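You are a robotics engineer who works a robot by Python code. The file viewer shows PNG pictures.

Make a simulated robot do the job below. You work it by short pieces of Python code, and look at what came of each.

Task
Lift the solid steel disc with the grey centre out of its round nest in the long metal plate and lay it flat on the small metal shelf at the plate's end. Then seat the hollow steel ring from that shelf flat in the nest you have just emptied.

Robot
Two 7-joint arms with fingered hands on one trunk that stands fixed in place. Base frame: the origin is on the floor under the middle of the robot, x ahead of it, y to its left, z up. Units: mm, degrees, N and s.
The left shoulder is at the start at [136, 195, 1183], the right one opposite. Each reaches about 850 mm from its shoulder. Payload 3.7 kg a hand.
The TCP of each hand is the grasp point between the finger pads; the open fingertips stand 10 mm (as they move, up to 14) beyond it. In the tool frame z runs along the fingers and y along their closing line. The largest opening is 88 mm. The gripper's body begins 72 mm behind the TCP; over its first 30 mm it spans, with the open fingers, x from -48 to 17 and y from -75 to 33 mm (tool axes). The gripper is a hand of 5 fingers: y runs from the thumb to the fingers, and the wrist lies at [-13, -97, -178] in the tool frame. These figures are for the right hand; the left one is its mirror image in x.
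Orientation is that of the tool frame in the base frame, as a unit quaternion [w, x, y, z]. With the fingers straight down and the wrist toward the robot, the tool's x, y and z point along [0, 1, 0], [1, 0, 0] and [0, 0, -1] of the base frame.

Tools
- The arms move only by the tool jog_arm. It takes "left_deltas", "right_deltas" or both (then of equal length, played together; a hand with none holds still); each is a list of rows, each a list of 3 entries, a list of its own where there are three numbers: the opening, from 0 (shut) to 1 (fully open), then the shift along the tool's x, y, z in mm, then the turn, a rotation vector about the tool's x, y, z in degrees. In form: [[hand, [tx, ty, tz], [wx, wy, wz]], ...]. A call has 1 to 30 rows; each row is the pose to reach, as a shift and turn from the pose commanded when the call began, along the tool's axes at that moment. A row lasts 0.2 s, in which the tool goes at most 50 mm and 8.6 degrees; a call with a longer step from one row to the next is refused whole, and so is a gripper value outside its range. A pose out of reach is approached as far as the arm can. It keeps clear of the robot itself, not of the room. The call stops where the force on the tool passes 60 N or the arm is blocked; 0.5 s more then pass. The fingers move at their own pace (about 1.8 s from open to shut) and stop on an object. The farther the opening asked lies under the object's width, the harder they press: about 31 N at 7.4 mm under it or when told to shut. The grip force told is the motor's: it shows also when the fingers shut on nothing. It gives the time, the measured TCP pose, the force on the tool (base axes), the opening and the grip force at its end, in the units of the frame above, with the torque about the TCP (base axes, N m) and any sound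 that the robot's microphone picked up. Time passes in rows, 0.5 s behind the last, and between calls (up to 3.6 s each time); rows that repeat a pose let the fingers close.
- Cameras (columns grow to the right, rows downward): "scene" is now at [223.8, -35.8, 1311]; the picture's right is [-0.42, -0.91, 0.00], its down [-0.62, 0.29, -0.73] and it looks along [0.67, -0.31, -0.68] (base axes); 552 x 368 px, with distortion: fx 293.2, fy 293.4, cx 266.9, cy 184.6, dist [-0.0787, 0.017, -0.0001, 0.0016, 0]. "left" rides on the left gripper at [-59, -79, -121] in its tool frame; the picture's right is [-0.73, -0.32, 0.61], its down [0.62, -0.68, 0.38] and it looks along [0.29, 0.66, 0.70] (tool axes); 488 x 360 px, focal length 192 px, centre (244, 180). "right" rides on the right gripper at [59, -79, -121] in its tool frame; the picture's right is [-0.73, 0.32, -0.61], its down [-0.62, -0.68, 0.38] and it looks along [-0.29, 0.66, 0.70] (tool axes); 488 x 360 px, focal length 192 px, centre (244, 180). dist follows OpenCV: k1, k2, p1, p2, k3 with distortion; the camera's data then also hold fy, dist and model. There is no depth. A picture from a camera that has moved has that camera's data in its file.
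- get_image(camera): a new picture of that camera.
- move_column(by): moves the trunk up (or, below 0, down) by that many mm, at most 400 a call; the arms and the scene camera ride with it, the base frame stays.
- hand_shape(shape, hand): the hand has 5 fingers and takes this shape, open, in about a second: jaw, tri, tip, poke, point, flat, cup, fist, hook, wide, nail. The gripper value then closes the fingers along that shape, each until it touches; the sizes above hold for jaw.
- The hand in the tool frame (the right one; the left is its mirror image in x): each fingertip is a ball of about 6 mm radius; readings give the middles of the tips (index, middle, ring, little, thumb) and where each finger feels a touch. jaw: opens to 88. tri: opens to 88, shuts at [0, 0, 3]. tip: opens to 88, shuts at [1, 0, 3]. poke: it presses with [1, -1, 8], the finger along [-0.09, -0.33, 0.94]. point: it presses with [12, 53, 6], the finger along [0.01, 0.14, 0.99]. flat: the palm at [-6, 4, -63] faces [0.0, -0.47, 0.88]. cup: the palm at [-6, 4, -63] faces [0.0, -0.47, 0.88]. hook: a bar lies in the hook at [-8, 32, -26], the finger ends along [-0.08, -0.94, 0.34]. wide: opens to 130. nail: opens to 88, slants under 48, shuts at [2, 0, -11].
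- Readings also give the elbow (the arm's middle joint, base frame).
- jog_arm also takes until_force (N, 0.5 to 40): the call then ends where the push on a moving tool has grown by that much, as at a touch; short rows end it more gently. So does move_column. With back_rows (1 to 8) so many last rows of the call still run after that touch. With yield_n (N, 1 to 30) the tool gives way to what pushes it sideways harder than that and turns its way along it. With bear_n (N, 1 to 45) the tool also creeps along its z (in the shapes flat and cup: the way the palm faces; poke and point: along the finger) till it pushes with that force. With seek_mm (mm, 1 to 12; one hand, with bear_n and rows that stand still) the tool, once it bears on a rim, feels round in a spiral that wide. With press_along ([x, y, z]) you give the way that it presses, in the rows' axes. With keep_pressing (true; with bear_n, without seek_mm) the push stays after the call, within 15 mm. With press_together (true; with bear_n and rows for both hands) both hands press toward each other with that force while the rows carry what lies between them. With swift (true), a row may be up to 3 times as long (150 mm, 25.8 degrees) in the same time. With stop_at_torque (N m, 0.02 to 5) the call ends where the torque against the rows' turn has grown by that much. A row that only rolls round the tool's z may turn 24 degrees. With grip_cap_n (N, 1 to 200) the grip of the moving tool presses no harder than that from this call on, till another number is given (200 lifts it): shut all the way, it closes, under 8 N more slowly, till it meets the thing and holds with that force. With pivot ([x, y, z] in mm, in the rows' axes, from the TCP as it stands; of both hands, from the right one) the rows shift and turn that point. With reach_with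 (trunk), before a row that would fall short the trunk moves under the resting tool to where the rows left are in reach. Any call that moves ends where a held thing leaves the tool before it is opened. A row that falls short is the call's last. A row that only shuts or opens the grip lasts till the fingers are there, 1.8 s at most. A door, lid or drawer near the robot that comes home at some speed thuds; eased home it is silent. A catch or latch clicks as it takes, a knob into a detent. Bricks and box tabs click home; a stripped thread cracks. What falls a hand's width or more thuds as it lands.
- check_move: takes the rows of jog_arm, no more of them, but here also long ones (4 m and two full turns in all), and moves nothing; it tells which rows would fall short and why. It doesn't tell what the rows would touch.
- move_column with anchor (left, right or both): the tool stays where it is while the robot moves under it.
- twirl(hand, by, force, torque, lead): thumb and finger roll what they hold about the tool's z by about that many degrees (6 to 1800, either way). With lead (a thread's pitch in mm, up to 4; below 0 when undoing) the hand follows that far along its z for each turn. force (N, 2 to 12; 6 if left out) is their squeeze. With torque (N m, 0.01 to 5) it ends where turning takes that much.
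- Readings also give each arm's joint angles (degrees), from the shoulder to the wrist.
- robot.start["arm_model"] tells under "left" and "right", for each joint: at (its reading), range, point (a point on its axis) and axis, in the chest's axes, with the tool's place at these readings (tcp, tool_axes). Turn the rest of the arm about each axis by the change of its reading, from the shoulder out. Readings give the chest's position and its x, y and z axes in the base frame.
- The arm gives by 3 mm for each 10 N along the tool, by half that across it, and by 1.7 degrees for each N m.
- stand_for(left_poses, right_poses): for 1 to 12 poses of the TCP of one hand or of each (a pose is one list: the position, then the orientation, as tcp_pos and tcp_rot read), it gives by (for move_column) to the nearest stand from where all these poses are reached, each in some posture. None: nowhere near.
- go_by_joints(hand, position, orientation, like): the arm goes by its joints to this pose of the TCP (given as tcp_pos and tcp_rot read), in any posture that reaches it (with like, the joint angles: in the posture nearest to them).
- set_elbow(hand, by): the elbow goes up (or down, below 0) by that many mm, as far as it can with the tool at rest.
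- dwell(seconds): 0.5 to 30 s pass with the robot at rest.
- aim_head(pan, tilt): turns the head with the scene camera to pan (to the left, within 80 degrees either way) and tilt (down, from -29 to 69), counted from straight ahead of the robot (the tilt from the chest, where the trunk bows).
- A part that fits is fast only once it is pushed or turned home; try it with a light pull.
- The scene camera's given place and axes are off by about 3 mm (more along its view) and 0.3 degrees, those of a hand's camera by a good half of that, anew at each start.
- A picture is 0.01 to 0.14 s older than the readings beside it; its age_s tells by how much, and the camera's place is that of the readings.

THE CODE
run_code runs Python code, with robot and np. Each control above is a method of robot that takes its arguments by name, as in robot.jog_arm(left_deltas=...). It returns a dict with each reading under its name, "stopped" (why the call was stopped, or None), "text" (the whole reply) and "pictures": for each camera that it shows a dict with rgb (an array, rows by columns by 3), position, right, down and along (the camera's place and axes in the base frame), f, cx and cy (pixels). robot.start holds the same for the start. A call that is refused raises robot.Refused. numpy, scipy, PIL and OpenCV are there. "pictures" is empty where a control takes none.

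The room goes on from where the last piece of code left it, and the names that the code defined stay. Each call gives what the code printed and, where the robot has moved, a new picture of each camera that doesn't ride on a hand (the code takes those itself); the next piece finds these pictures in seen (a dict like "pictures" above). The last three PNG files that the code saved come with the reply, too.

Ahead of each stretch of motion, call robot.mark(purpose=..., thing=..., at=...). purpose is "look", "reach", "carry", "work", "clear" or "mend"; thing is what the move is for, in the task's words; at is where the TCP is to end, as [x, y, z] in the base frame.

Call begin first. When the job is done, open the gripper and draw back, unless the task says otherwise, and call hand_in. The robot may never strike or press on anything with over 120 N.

Request:
begin()

```text
The code runs in /workdir/runs/start0.
clock: 0.0
left_tcp_pos: [483.8, 83.3, 1118.4]
left_tcp_rot: [0.0, 0.707, 0.707, 0.0]
left_ft_force: [0.5, -0.2, 0.9]
left_torque: [0.01, -0.01, 0.01]
left_opening: 87.7
left_grasp_force: 0.0
left_shape: jaw
left_fingertips: [[-5.0, 49.2, 2.0], [8.7, 50.1, 3.6], [23.0, 49.9, -0.1], [36.2, 48.5, -16.6], [0.4, -50.1, 0.9]]
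left_joint angles: [100.7, 37.0, -57.9, 136.7, 67.6, -115.2, 85.1]
left_elbow: [417.8, 374.9, 1168.7]
right_tcp_pos: [402.9, -349.0, 1155.9]
right_tcp_rot: [0.0, 0.706, 0.708, 0.0]
right_ft_force: [0.7, 0.3, 0.6]
right_torque: [0.0, -0.03, 0.0]
right_opening: 87.7
right_grasp_force: 0.0
right_shape: jaw
right_fingertips: [[5.3, 48.7, 2.7], [-8.7, 50.4, 3.2], [-22.7, 49.7, -0.5], [-36.4, 47.8, -15.8], [-0.2, -50.4, 0.8]]
right_joint angles: [12.4, 75.6, 51.7, 138.8, 89.9, -104.1, 38.3]
right_elbow: [151.0, -521.3, 1122.7]
trunk travel left (down, up): [-204.0, 212.0]
chest position: [117.1, 0.6, 1189.5]
chest axes: [[0.9572, -0.0002, -0.2893], [0.0002, 1.0, 0.0], [0.2893, -0.0001, 0.9572]]
head pan, tilt: [-25.0, 42.8]
at 0 s; pictures: scene
```

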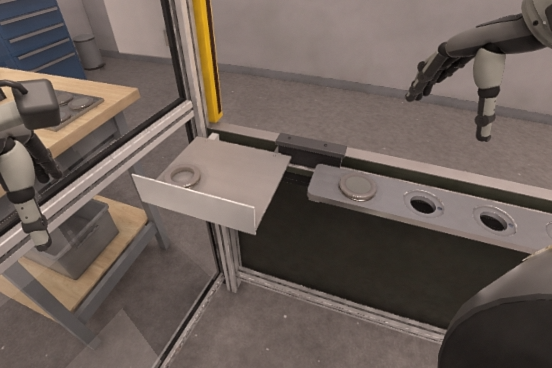

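```python
import numpy as np, cv2, json
from PIL import Image
print(robot.start.keys())
print(robot.start['arm_model'])
pics={}
for c in ['scene','left','right']:
    r=robot.get_image(camera=c)
    p=r['pictures'][c]; pics[c]=p
    print(c,{k:v for k,v in p.items() if k!='rgb'})
    Image.fromarray(p['rgb']).resize((p['rgb'].shape[1]*2,p['rgb'].shape[0]*2),Image.LANCZOS).save(f'{c}0.png')
```

```text
dict_keys(['stopped', 'text', 'clock', 'left_tcp_pos', 'left_tcp_rot', 'left_ft_force', 'left_torque', 'left_opening', 'left_grasp_force', 'left_shape', 'left_fingertips', 'left_joint angles', 'left_elbow', 'right_tcp_pos', 'right_tcp_rot', 'right_ft_force', 'right_torque', 'right_opening', 'right_grasp_force', 'right_shape', 'right_fingertips', 'right_joint angles', 'right_elbow', 'trunk travel left (down, up)', 'chest position', 'chest axes', 'head pan, tilt', 'pictures', 'arm_model'])
{'left': {'at': [100.72, 36.95, -57.92, 136.72, 67.61, -115.17, 85.06], 'range': [[-66.0, 170.0], [-23.0, 147.0], [-147.0, 147.0], [2.0, 144.0], [-164.0, 164.0], [-115.0, 115.0], [-172.0, 172.0]], 'point': [[20.0, 125.0, 0.0], [20.0, 195.0, 0.0], [98.4, 255.0, 14.8], [293.4, 374.7, 68.0], [289.2, 283.7, 115.4], [227.3, 95.3, 181.1], [271.6, 95.3, 148.6]], 'axis': [[0.0, -1.0, 0.0], [-0.1861, 0.0, 0.9825], [-0.7852, -0.6011, -0.1487], [0.4713, -0.4244, -0.7731], [0.2963, 0.9019, -0.3144], [-0.5886, -0.0869, -0.8037], [-0.8068, -0.0005, 0.5909]], 'slides': [False, False, False, False, False, False, False], 'tcp': [371.4, 82.7, 38.8], 'tool_axes': [[-0.0009, 1.0, -0.0004], [0.9574, 0.001, 0.2887], [0.2887, -0.0001, -0.9574]]}, 'right': {'at': [12.35, 75.64, 51.69, 138.81, 89.86, -104.15, 38.28], 'range': [[-66.0, 170.0], [-23.0, 147.0], [-147.0, 147.0], [2.0, 144.0], [-164.0, 164.0], [-115.0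, 115.0], [-172.0, 172.0]], 'point': [[20.0, -125.0, 0.0], [20.0, -195.0, 0.0], [25.3, -291.7, -24.2], [51.0, -523.2, -54.4], [86.8, -487.7, 35.1], [139.4, -362.2, 193.7], [183.8, -362.2, 161.2]], 'axis': [[0.0, -1.0, 0.0], [-0.9769, 0.0, -0.2139], [0.0531, -0.9687, -0.2424], [-0.895, -0.1538, 0.4188], [0.2518, 0.6007, 0.7587], [0.3661, -0.7849, 0.4999], [0.8071, 0.0005, -0.5904]], 'slides': [False, False, False, False, False, False, False], 'tcp': [283.5, -349.5, 51.5], 'tool_axes': [[-0.0006, 1.0, 0.0001], [0.9572, 0.0005, 0.2893], [0.2893, 0.0003, -0.9572]]}}
scene {'position': array([ 223.8,  -35.8, 1311. ]), 'right': array([-0.4231, -0.9061,  0.    ]), 'down': array([-0.6153,  0.2873, -0.7341]), 'along': array([ 0.6651, -0.3106, -0.6791]), 'f': 293.2, 'cx': 266.9, 'cy': 184.6, 'fy': 293.4, 'dist': array([-0.0787,  0.017 , -0.0001,  0.0016,  0.    ]), 'model': 'radial', 'age_s': 0.033}
left {'position': array([ 405.5,   24.7, 1241.5]), 'right': array([-0.324 , -0.7251, -0.6077]), 'down': array([-0.6812,  0.6246, -0.382 ]), 'along': array([ 0.6565,  0.2902, -0.6963]), 'f': 191.7, 'cx': 244.0, 'cy': 180.0, 'age_s': 0.051}
right {'position': array([ 324.2, -291. , 1277.4]), 'right': array([ 0.3224, -0.7257,  0.6077]), 'down': array([-0.6814, -0.6236, -0.3832]), 'along': array([ 0.6571, -0.2905, -0.6955]), 'f': 191.7, 'cx': 244.0, 'cy': 180.0, 'age_s': 0.048}
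at 0 s; pictures: scene0.png, left0.png, right0.png
```

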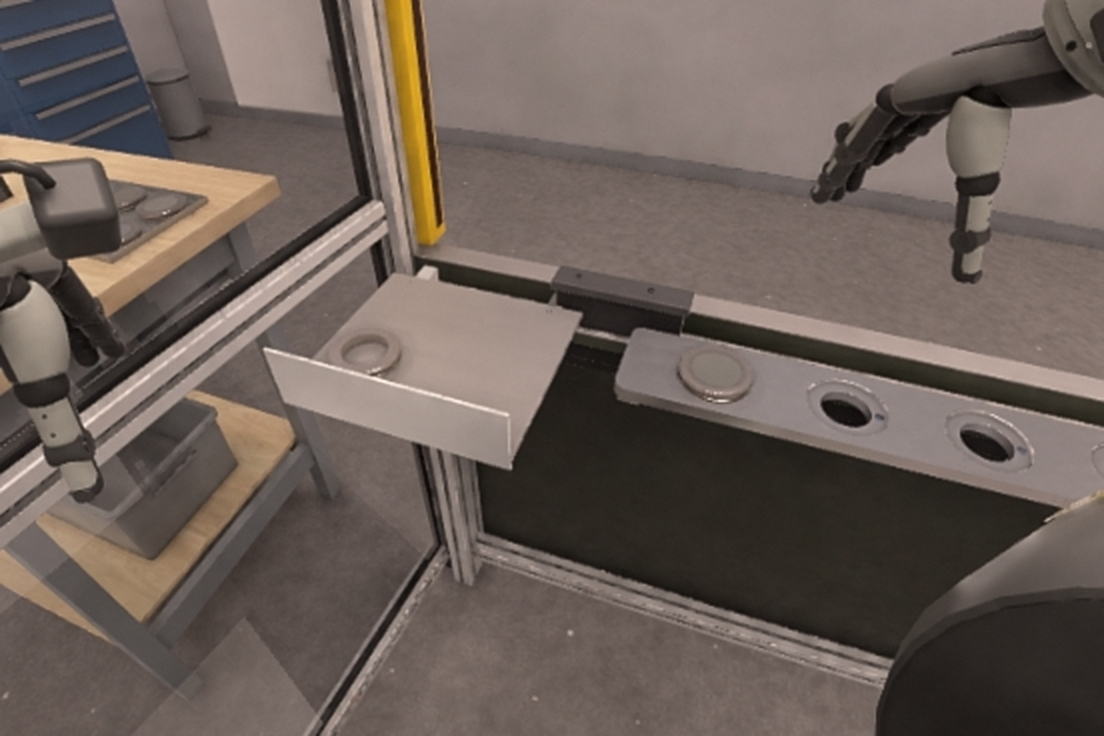

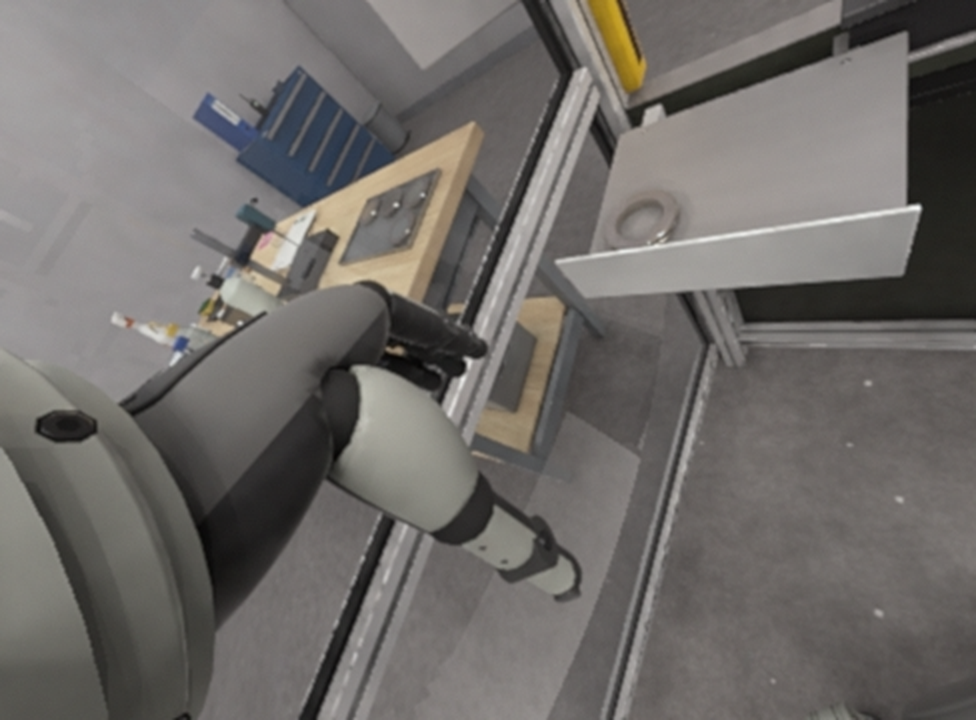

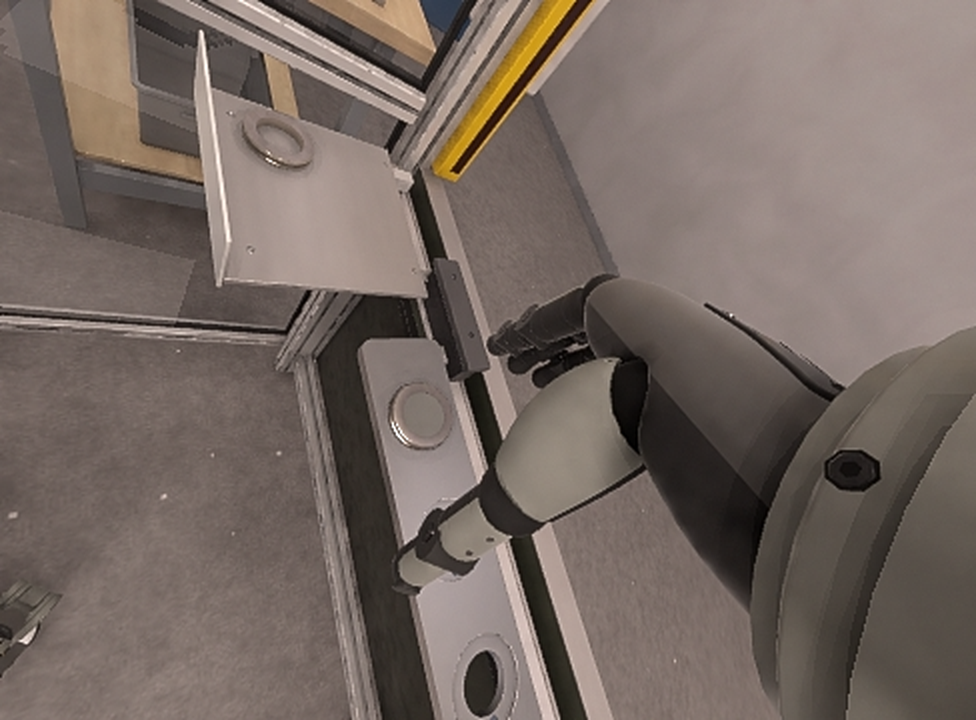

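```python
def ray(p,u,v):
    K=np.array([[p['f'],0,p['cx']],[0,p.get('fy',p['f']),p['cy']],[0,0,1]])
    d=np.array(p.get('dist',np.zeros(5)),float)
    x,y=cv2.undistortPoints(np.array([[[u,v]]],float),K,d)[0,0]
    r=x*np.array(p['right'])+y*np.array(p['down'])+np.array(p['along'])
    return np.array(p['position'],float), r/np.linalg.norm(r)
def proj(p,P):
    P=np.atleast_2d(P)-np.array(p['position'])
    Q=np.stack([P@p['right'],P@p['down'],P@p['along']],1)
    K=np.array([[p['f'],0,p['cx']],[0,p.get('fy',p['f']),p['cy']],[0,0,1]])
    d=np.array(p.get('dist',np.zeros(5)),float)
    return cv2.projectPoints(Q.reshape(-1,1,3).astype(float),np.zeros(3),np.zeros(3),K,d)[0].reshape(-1,2)
def tri(obs):
    A=np.zeros((3,3));b=np.zeros(3);R=[]
    for p,u,v in obs:
        o,r=ray(p,u,v);M=np.eye(3)-np.outer(r,r);A+=M;b+=M@o;R.append((o,M))
    X=np.linalg.solve(A,b)
    return X.round(1),[round(float(np.linalg.norm(M@(X-o))),1) for o,M in R]
def onz(p,u,v,z):
    o,r=ray(p,u,v);return o+r*(z-o[2])/r[2]
def crop(p,x0,y0,x1,y1,s,name,curves=None,grid=10):
    im=cv2.resize(p['rgb'][y0:y1,x0:x1],None,fx=s,fy=s,interpolation=cv2.INTER_CUBIC).copy()
    if grid:
        for x in range((x0//grid+1)*grid,x1,grid):
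            X=int((x-x0+.5)*s);cv2.line(im,(X,0),(X,8),(255,255,0),1);cv2.putText(im,str(x),(X-12,20),0,.35,(255,255,0),1)
        for y in range((y0//grid+1)*grid,y1,grid):
            Y=int((y-y0+.5)*s);cv2.line(im,(0,Y),(8,Y),(255,255,0),1);cv2.putText(im,str(y),(10,Y+4),0,.35,(255,255,0),1)
    for C,col in (curves or []):
        uv=proj(p,C)
        for u,v in uv: cv2.circle(im,(int(round((u-x0+.5)*s)),int(round((v-y0+.5)*s))),1,col,-1)
    Image.fromarray(im).save(name)
crop(pics['scene'],125,125,385,240,5,'a.png')
crop(pics['right'],90,10,260,240,5,'b.png')
crop(pics['left'],270,5,470,160,5,'c.png')
```

```text
at 0 s; pictures: a.png, b.png, c.png
```

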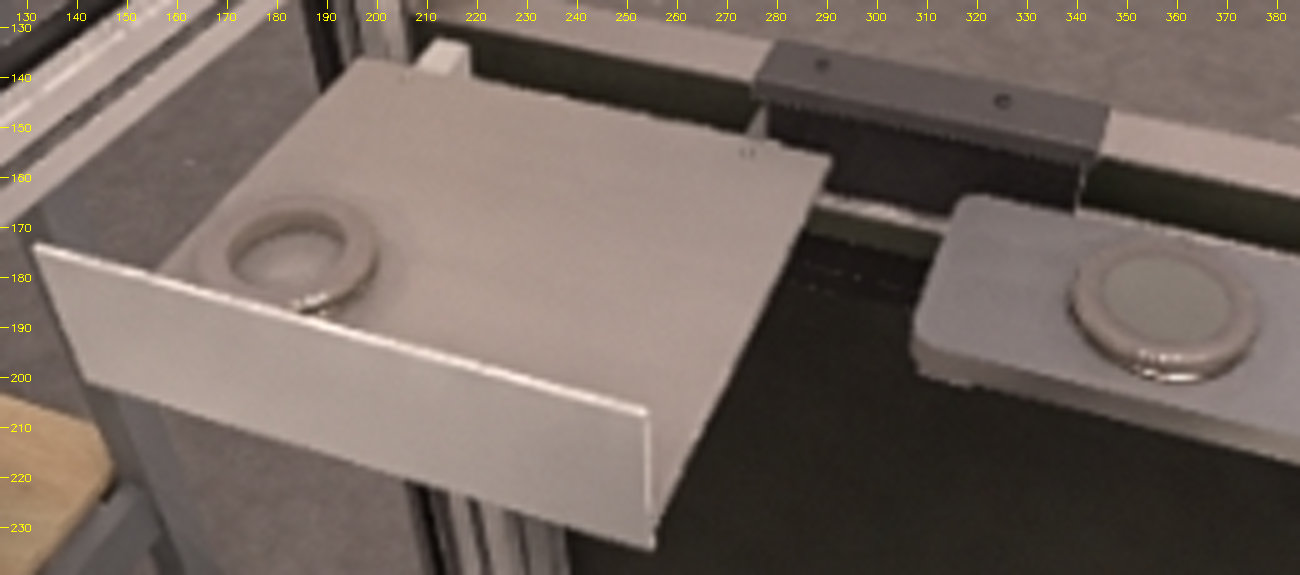

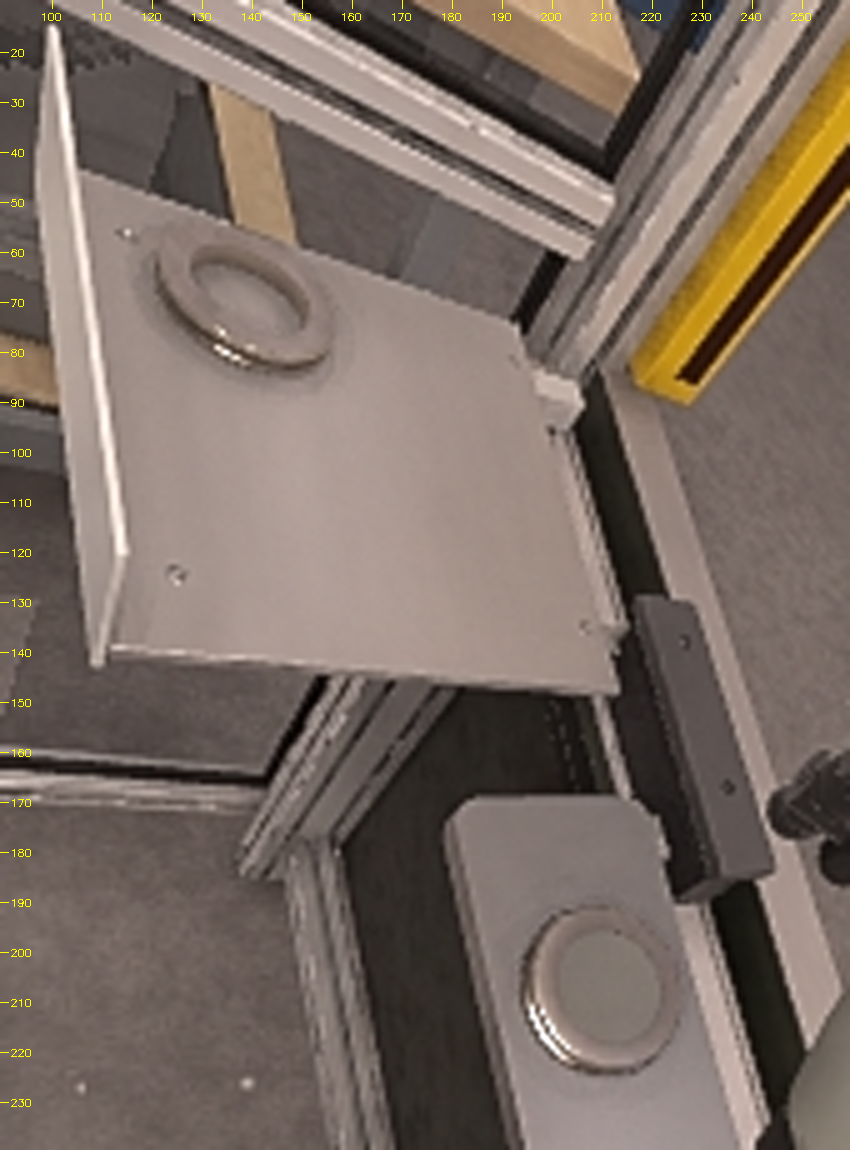

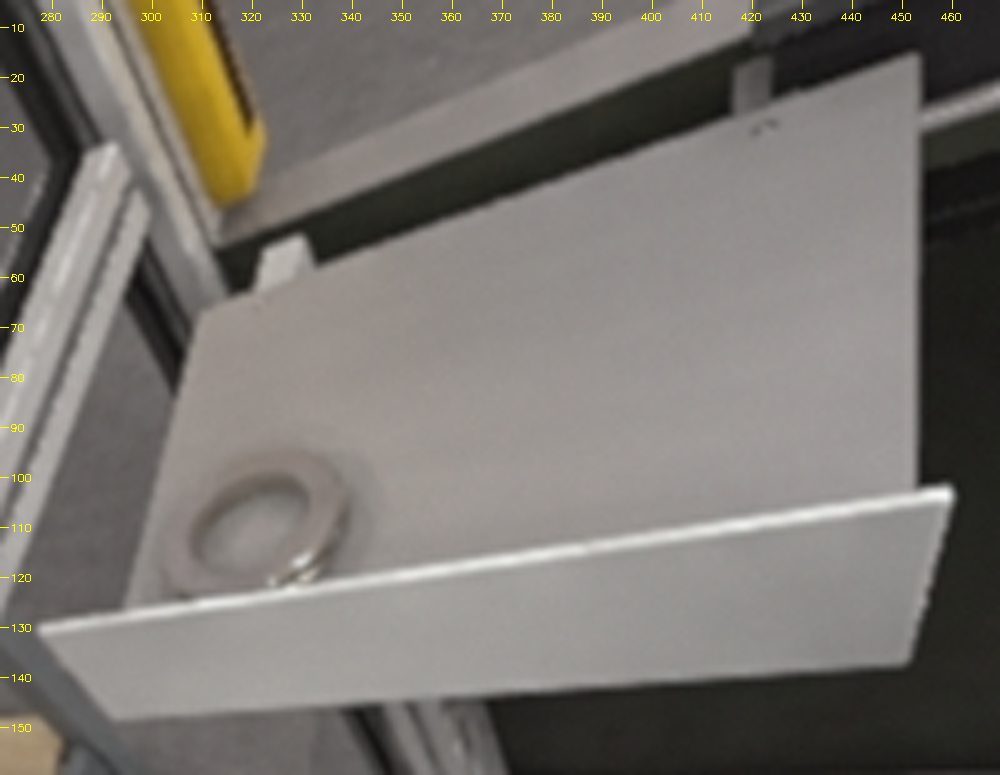

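```python
S,L,Rr=pics['scene'],pics['left'],pics['right']
def s_(x,y): return (S,125+x/5-.5,125+y/5-.5)
def r_(x,y): return (Rr,90+x/5-.5,10+y/5-.5)
def l_(x,y): return (L,270+x/5-.5,5+y/5-.5)
pts={
'wall top L':[s_(34,245),r_(52,27),l_(39,628)],
'wall top R':[s_(647,411),r_(124,551),l_(952,490)],
'wall bot R':[s_(654,548),r_(97,666),l_(909,662)],
'wall bot L':[s_(84,380),l_(114,720)],
'shelf far R':[s_(832,157),r_(619,692),l_(921,54)],
'shelf far L':[s_(357,57),r_(518,325),l_(202,311)],
'ring':[s_(288,253),r_(248,292),l_(251,522)],
'disc':[s_(1166,297),r_(607,985)],
'hole1':[s_(822,65),r_(685,641)],
'hole2':[s_(1004,101),r_(728,787)],
}
for k,v in pts.items(): print(k,tri(v))
```

```text
wall top L (array([724.9,  24.8, 948.3]), [3.8, 0.9, 3.5])
wall top R (array([ 539.9, -159.5,  949.6]), [2.0, 1.2, 1.1])
wall bot R (array([ 539.4, -159.3,  873.4]), [0.8, 1.2, 0.6])
wall bot L (array([746.6,  27.7, 850.2]), [0.7, 0.7])
shelf far R (array([ 707.5, -327.4,  888.3]), [3.4, 1.1, 2.4])
shelf far L (array([ 893.5, -143.1,  887.9]), [4.3, 0.8, 3.5])
ring (array([735.3, -71.2, 901.2]), [3.6, 0.7, 3.5])
disc (array([ 555.7, -405.2,  889.4]), [0.8, 0.8])
hole1 (array([ 747.3, -338.6,  912.4]), [2.0, 2.0])
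hole2 (array([ 685.3, -403.7,  910.3]), [1.0, 1.0])
at 0 s; pictures: none, as the robot has not moved
```

```python
def avg(c,n=6):
    ims=[]
    for i in range(n):
        p=robot.get_image(camera=c)['pictures'][c]; ims.append(p['rgb'].astype(float))
    p=dict(p);p['rgb']=np.mean(ims,0).round().astype(np.uint8);return p
S=avg('scene');Rr=avg('right');L=avg('left')
crop(S,300,155,552,260,5,'a.png')
crop(Rr,170,160,290,360,6,'b.png')
crop(Rr,105,40,175,100,14,'c.png')
```

```text
at 0 s; pictures: a.png, b.png, c.png
```

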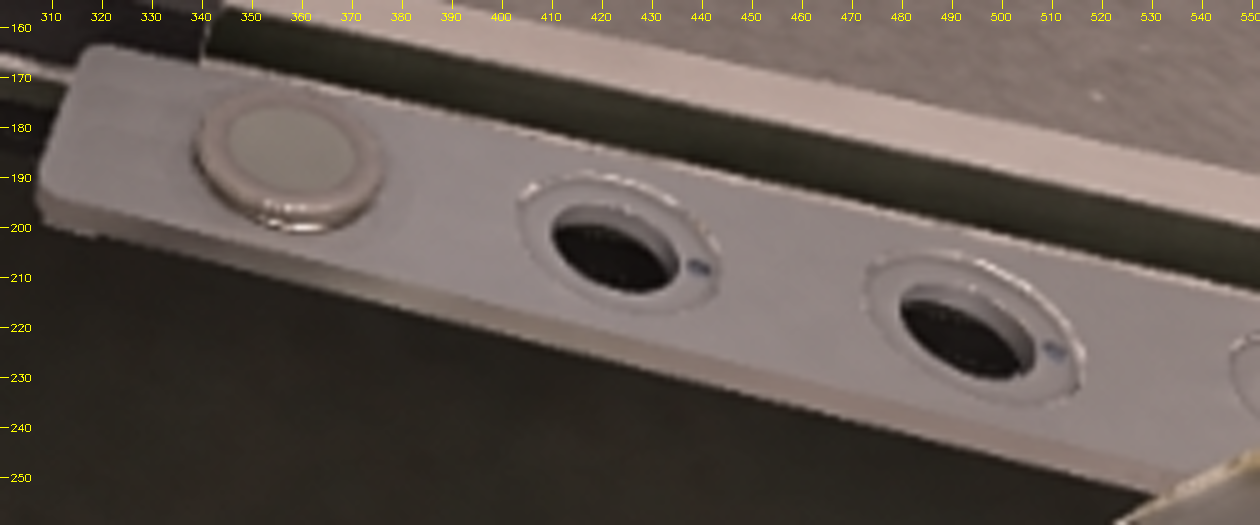

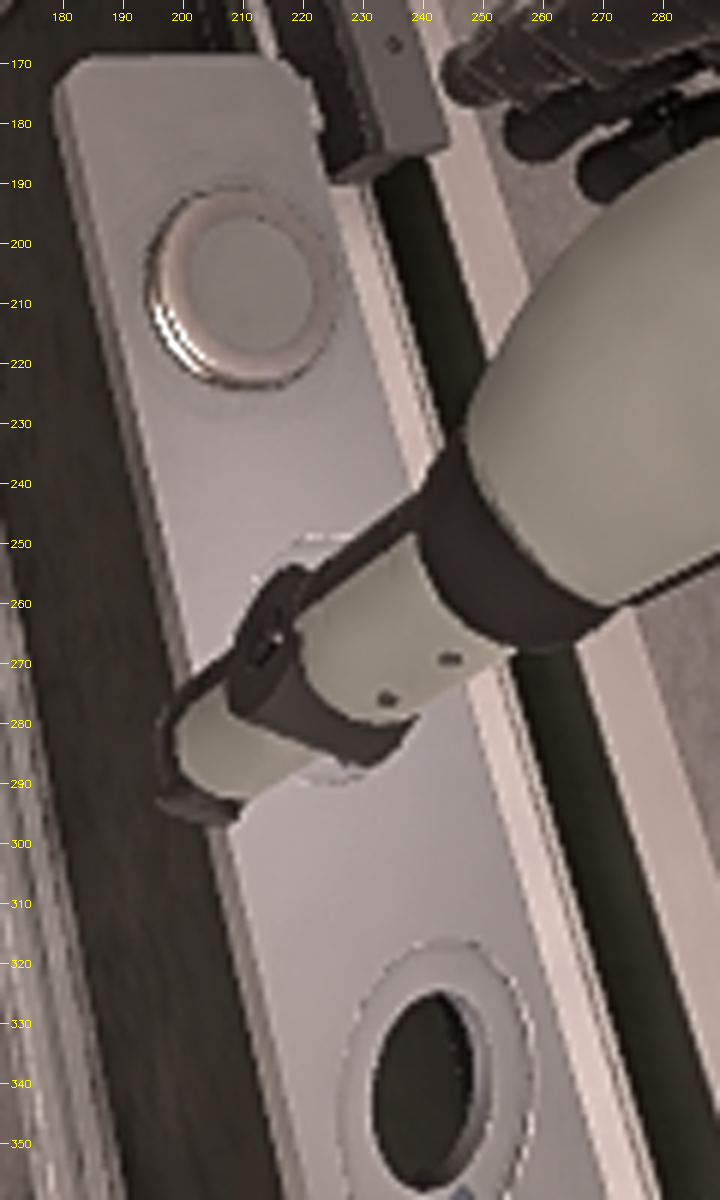

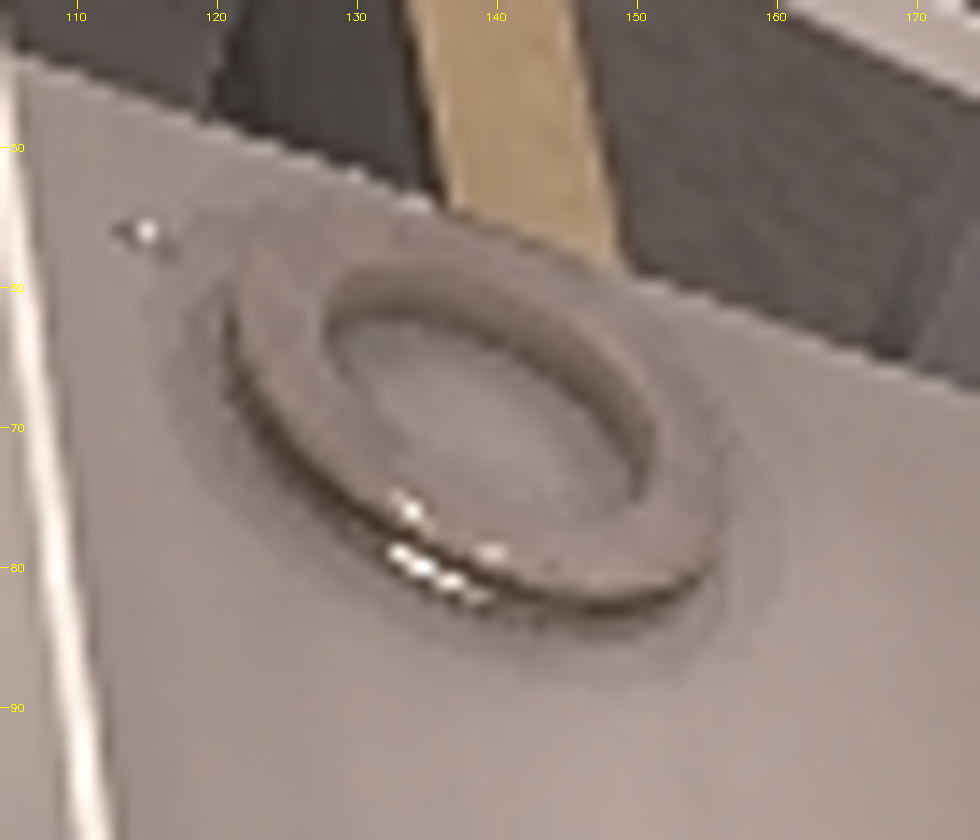

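```python
def topview(p,c,z,half=60,s=5,ang=0):
    n=int(2*half*s)
    g=(np.arange(n)+.5)/s-half
    a=np.radians(ang); ex=np.array([np.cos(a),np.sin(a)]); ey=np.array([-np.sin(a),np.cos(a)])
    U,V=np.meshgrid(g,g)  # right=-ey, up=+ex
    XY=np.array(c)[:2]+(-V)[...,None]*ex+(-U)[...,None]*ey
    P=np.concatenate([XY.reshape(-1,2),np.full((n*n,1),z)],1)
    uv=proj(p,P).reshape(n,n,2).astype(np.float32)
    return cv2.remap(p['rgb'],uv[...,0],uv[...,1],cv2.INTER_CUBIC)
def deco(im,half,s,radii=(),txt=''):
    im=im.copy();n=im.shape[0]
    for r in radii:
        for t in np.arange(0,360,10):
            cv2.circle(im,(int(n/2+r*s*np.cos(np.radians(t))),int(n/2+r*s*np.sin(np.radians(t)))),1,(0,255,0),-1)
    cv2.drawMarker(im,(n//2,n//2),(255,0,0),0,10,1)
    cv2.putText(im,txt,(5,15),0,.5,(255,255,0),1)
    return im
def enh(im,g=2.0):
    m=np.median(im.reshape(-1,3),0);return np.clip((im-m)*g+135,0,255).astype(np.uint8)
row1=[deco(enh(topview(p,[555.7,-405.2],889.4,55,4)),55,4,(25,37),n) for p,n in ((S,'S'),(Rr,'R'))]
row1.append(np.zeros_like(row1[0]))
row2=[deco(enh(topview(p,[735.3,-71.2],901,55,4)),55,4,(25,37),n) for p,n in ((S,'S'),(Rr,'R'),(L,'L'))]
Image.fromarray(np.vstack([np.hstack(row1),np.hstack(row2)])).save('a.png')
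Image.fromarray(np.hstack([topview(p,[560,-330],882,380,.9,-45) for p in (S,Rr)])).save('b.png')
```

```text
at 0 s; pictures: a.png, b.png
```

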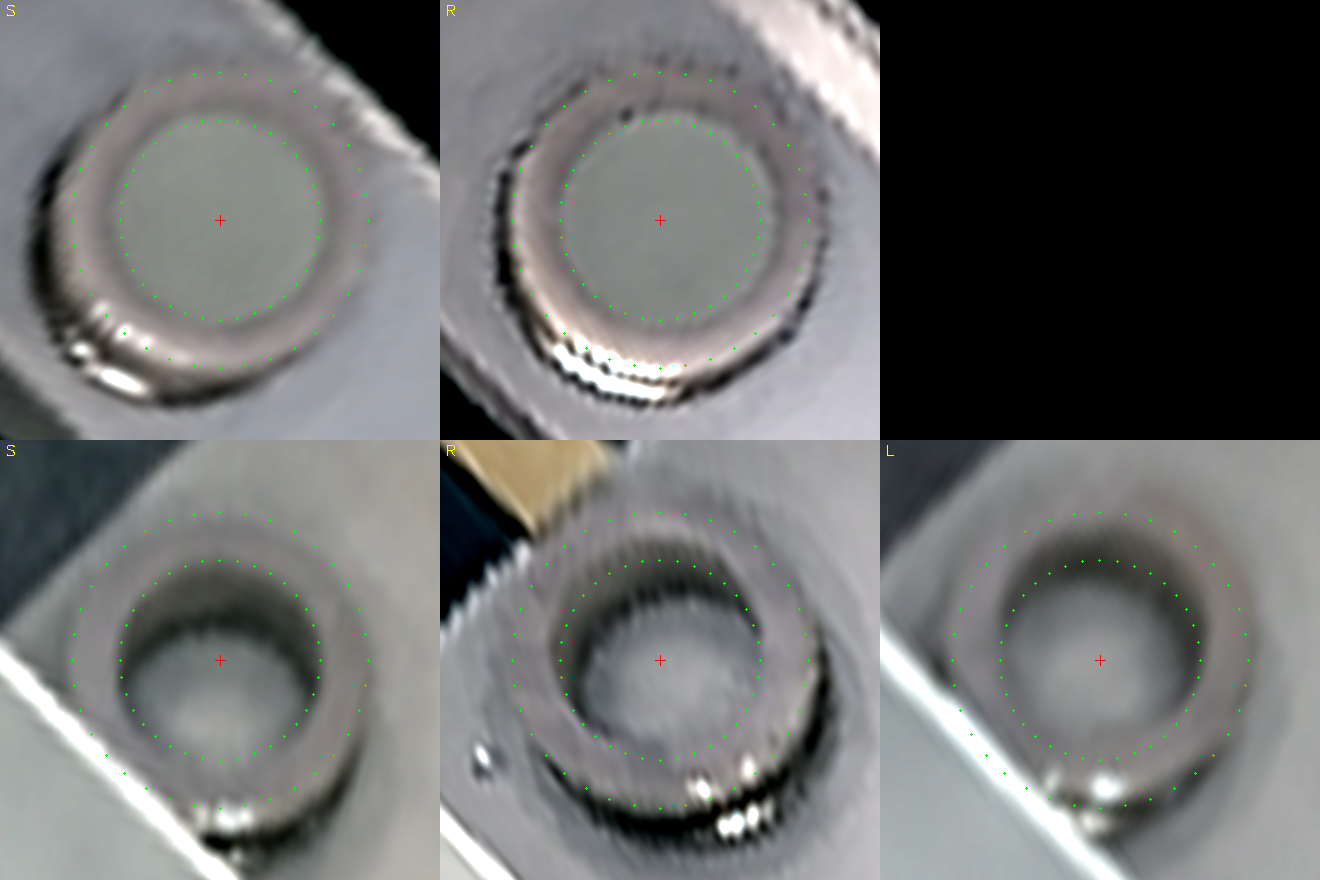

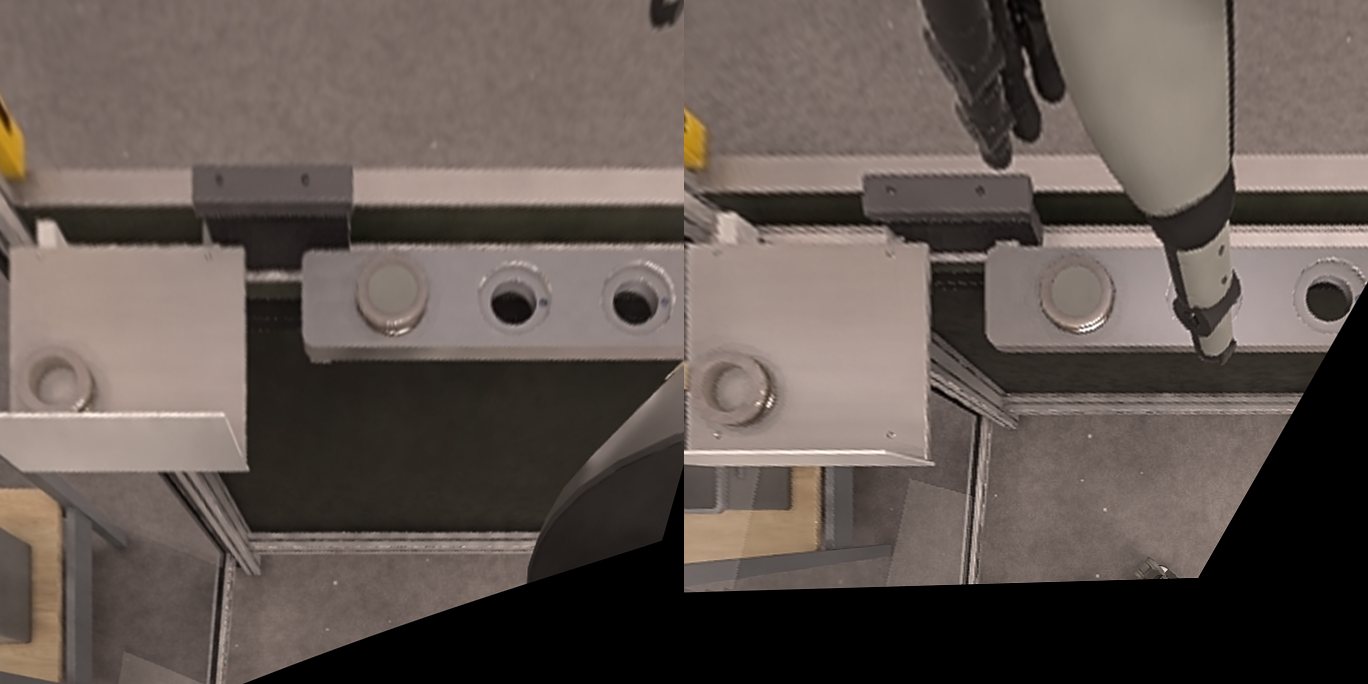

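```python
from scipy.spatial.transform import Rotation as Ro
def q2R(q): return Ro.from_quat([q[1],q[2],q[3],q[0]]).as_matrix()
def R2q(R):
    q=Ro.from_matrix(R).as_quat();return [q[3],q[0],q[1],q[2]]
R0=np.array([[0,1,0],[1,0,0],[0,0,-1.]]).T
def Ryaw(a): return Ro.from_euler('z',a,degrees=True).as_matrix()@R0
st=robot.start
def pose(r=None):
    r=r or st; return np.array(r['right_tcp_pos'],float),q2R(r['right_tcp_rot'])
def row(g,P,R,base=None):
    p0,Rm=base or pose()
    return [float(g),(Rm.T@(np.array(P)-p0)).tolist(),np.degrees(Ro.from_matrix(Rm.T@R).as_rotvec()).tolist()]
def uv(P): return round((P[0]+P[1])*.7071,1),round((P[0]-P[1])*.7071,1)
# fence features (2x pictures)
def s2(x,y): return (S,x/2-.25,y/2-.25)
def l2(x,y): return (L,x/2-.25,y/2-.25)
def r2(x,y): return (Rr,x/2-.25,y/2-.25)
for k,o in {'rail end':[s2(376,201),l2(585,69),r2(425,93)],'curtain foot':[s2(432,245),l2(634,93),r2(455,182)]}.items():
    X,e=tri(o);print(k,X,e,uv(X))
for yaw in (0,-20,-45,20):
    rows=[row(1,P,Ryaw(yaw)) for P in ([556,-405,960],[556,-405,890],[556,-405,940],[689,-194,940],[689,-194,897],[689,-194,940],[735,-71,940],[735,-71,897],[735,-71,940],[556,-405,940])]
    print(yaw,robot.check_move(right_deltas=rows)['text'])
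```

```text
rail end [ 915.8 -144.2  981.2] [6.0, 2.4, 5.7] (np.float64(545.6), np.float64(749.5))
curtain foot [1049.3 -240.4  825.6] [8.9, 5.2, 12.8] (np.float64(572.0), np.float64(911.9))
0 every row is in reach
right fingertips at the last pose, as now bent (base frame): [[605.0, -401.0, 938.0], [606.0, -415.0, 937.0], [606.0, -429.0, 940.0], [604.0, -442.0, 956.0], [506.0, -406.0, 939.0]]
-20 every row is in reach
right fingertips at the last pose, as now bent (base frame): [[604.0, -418.0, 938.0], [600.0, -431.0, 937.0], [595.0, -445.0, 940.0], [589.0, -456.0, 956.0], [509.0, -389.0, 939.0]]
-45 every row is in reach
right fingertips at the last pose, as now bent (base frame): [[594.0, -437.0, 938.0], [585.0, -448.0, 937.0], [575.0, -457.0, 940.0], [564.0, -465.0, 956.0], [521.0, -370.0, 939.0]]
20 every row is in reach
right fingertips at the last pose, as now bent (base frame): [[600.0, -384.0, 938.0], [606.0, -397.0, 937.0], [611.0, -410.0, 940.0], [613.0, -423.0, 956.0], [509.0, -423.0, 939.0]]
at 0 s; pictures: scene
```

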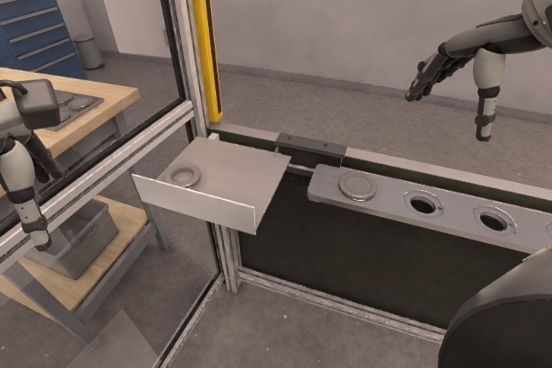

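```python
crop(S,0,60,240,290,4,'a.png',grid=20)
crop(L,190,0,340,270,4,'b.png',grid=20)
crop(Rr,60,0,260,110,6,'c.png',grid=20)
```

```text
at 0 s; pictures: a.png, b.png, c.png
```

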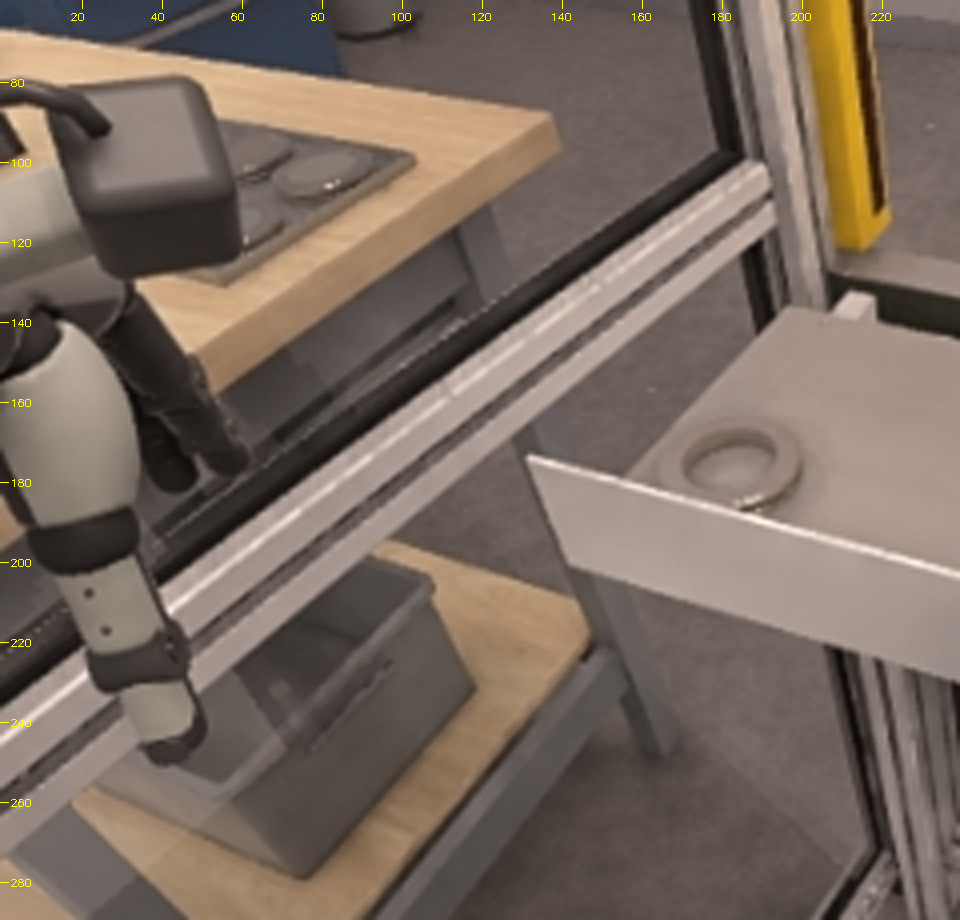

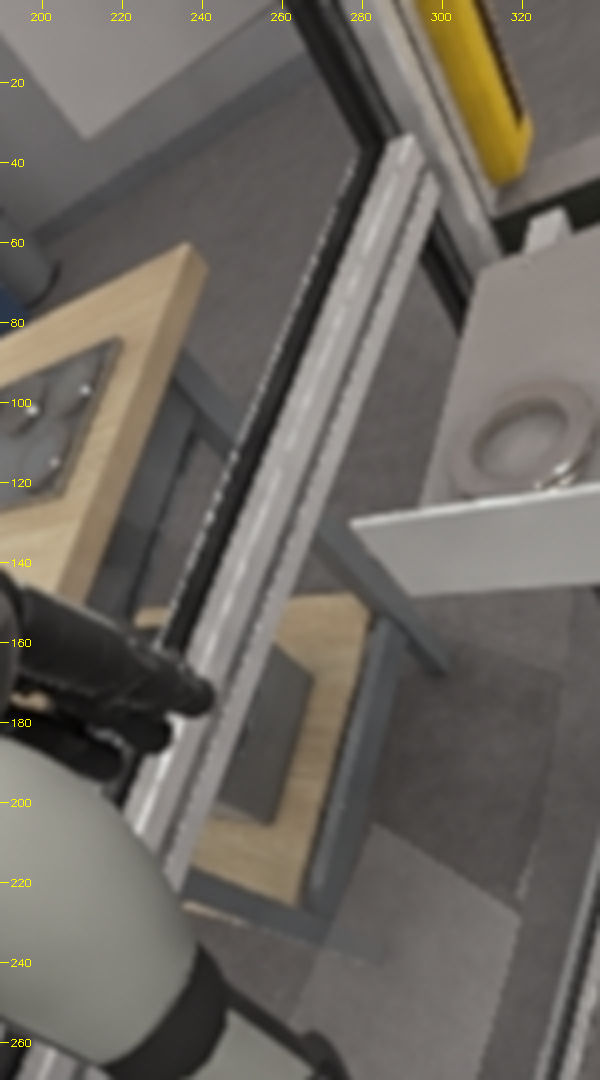

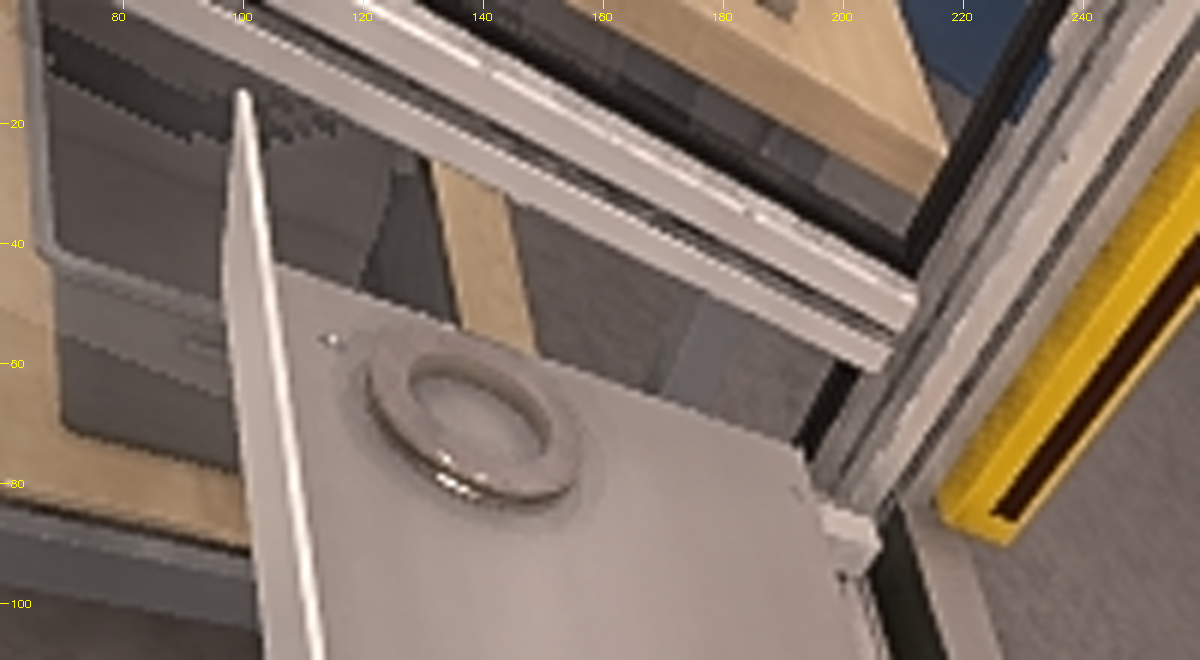

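```python
def plane(p,a,b):
    o,r1=ray(p,*a);_,r2_=ray(p,*b);n=np.cross(r1,r2_);n/=np.linalg.norm(n);return n,n@o
cS=lambda x,y:(x/4-.5,60+y/4-.5); cL=lambda x,y:(190+x/4-.5,y/4-.5); cR=lambda x,y:(60+x/6-.5,y/6-.5)
pl=[plane(S,cS(775,224),cS(0,858)),plane(L,cL(440,203),cL(182,895)),plane(Rr,cR(878,373),cR(138,0))]
n=np.array([.7071,-.7071,0])
for v in (400,570,750):
    for idx in ((0,2),(1,2),(0,1,2)):
        A=np.array([pl[i][0] for i in idx]+[n]);b=np.array([pl[i][1] for i in idx]+[v])
        X=np.linalg.lstsq(A,b,rcond=None)[0];print(v,idx,X.round(0),uv(X))
print(tri([(S,*cS(775,224)),(L,*cL(440,203)),(Rr,*cR(878,373))]))
```

```text
400 (0, 2) [652.  86. 973.] (np.float64(522.1), np.float64(400.0))
400 (1, 2) [683. 118. 946.] (np.float64(566.2), np.float64(400.0))
400 (0, 1, 2) [682. 116. 945.] (np.float64(564.2), np.float64(400.0))
570 (0, 2) [769. -37. 965.] (np.float64(517.9), np.float64(570.0))
570 (1, 2) [795. -11. 942.] (np.float64(554.4), np.float64(570.0))
570 (0, 1, 2) [794. -12. 941.] (np.float64(552.7), np.float64(570.0))
750 (0, 2) [ 893. -167.  956.] (np.float64(513.4), np.float64(750.0))
750 (1, 2) [ 914. -147.  938.] (np.float64(541.9), np.float64(750.0))
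750 (0, 1, 2) [ 913. -148.  937.] (np.float64(540.6), np.float64(750.0))
(array([ 925.2, -149.1,  929.8]), [3.4, 0.2, 3.2])
at 0 s; pictures: none, as the robot has not moved
```

```python
from scipy.spatial.transform import Slerp
from scipy.interpolate import make_interp_spline, BSpline
def show(r):
    for k in ('stopped','clock','right_tcp_pos','right_tcp_rot','right_ft_force','right_torque','right_opening','right_grasp_force','right_fingertips','right_joint angles','right_elbow'): print(k,r.get(k))
    for l in r['text'].split('\n'):
        if not l.startswith(('left_','right_tcp','right_ft','right_torque','right_opening','right_grasp','right_fingertips','right_joint','right_elbow','clock','chest','trunk','head','right_shape')): print('  |',l)
def bez(ctrl,n,R1=None,g0=1,g1=None):
    """rows along a Bezier curve from the present pose, eased at both ends"""
    p0,Rm=pose(); C=np.array([p0]+[np.array(c,float) for c in ctrl]); k=len(C)-1
    sp=BSpline(np.r_[[0]*(k+1),[1]*(k+1)],C,k); tt=np.linspace(0,1,400); PP=sp(tt)
    sl=np.r_[0,np.cumsum(np.linalg.norm(np.diff(PP,axis=0),axis=1))]
    R1=Rm if R1 is None else R1; sl_=Slerp([0,1],Ro.from_matrix([Rm,R1])); g1=g0 if g1 is None else g1
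    rows=[]
    for i in range(1,n+1):
        s=(1-np.cos(np.pi*i/n))/2
        P=sp(np.interp(s*sl[-1],sl,tt))
        rows.append(row(g0+(g1-g0)*s,P,sl_(s).as_matrix()))
    return rows
RY=Ryaw(-20)
robot.mark(purpose='reach',thing='solid steel disc with the grey centre',at=[556,-405,891])
st=robot.hand_shape(shape='tri',hand='right'); show(st)
st=robot.jog_arm(right_deltas=bez([[540,-400,1060],[556,-405,950]],11,RY,1)); show(st)
H1=avg('right');S1=avg('scene')
crop(H1,100,130,330,340,5,'a.png')
Image.fromarray(H1['rgb']).resize((976,720),Image.LANCZOS).save('b.png')
```

```text
stopped None
clock 0.9
right_tcp_pos [403.0, -348.9, 1156.0]
right_tcp_rot [0.0, 0.706, 0.708, 0.0]
right_ft_force [0.2, -0.1, 1.1]
right_torque [0.01, -0.01, -0.01]
right_opening 86.3
right_grasp_force 0.1
right_fingertips [[6.4, 48.7, 2.4], [-7.4, 50.2, 3.1], [-21.4, -7.3, -41.7], [-30.8, -7.5, -46.2], [-0.2, -50.4, 0.8]]
right_joint angles [12.4, 75.6, 51.7, 138.8, 89.9, -104.1, 38.3]
right_elbow [151.0, -521.3, 1122.7]
stopped None
clock 3.6
right_tcp_pos [556.5, -406.0, 949.6]
right_tcp_rot [-0.001, 0.82, 0.573, -0.001]
right_ft_force [-0.2, 0.5, -0.3]
right_torque [0.01, 0.0, 0.01]
right_opening 86.3
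right_grasp_force 0.0
right_fingertips [[6.4, 48.7, 2.4], [-7.4, 50.2, 3.1], [-20.6, -6.1, -46.2], [-30.8, -6.5, -52.2], [-0.2, -50.4, 0.8]]
right_joint angles [-13.9, 102.5, 14.4, 118.7, 53.8, -52.3, 72.4]
right_elbow [201.1, -518.1, 1234.7]
  | right joints allow a turn about the tool's z of: [130.0, -210.0]
at 4 s; pictures: scene, a.png, b.png
```

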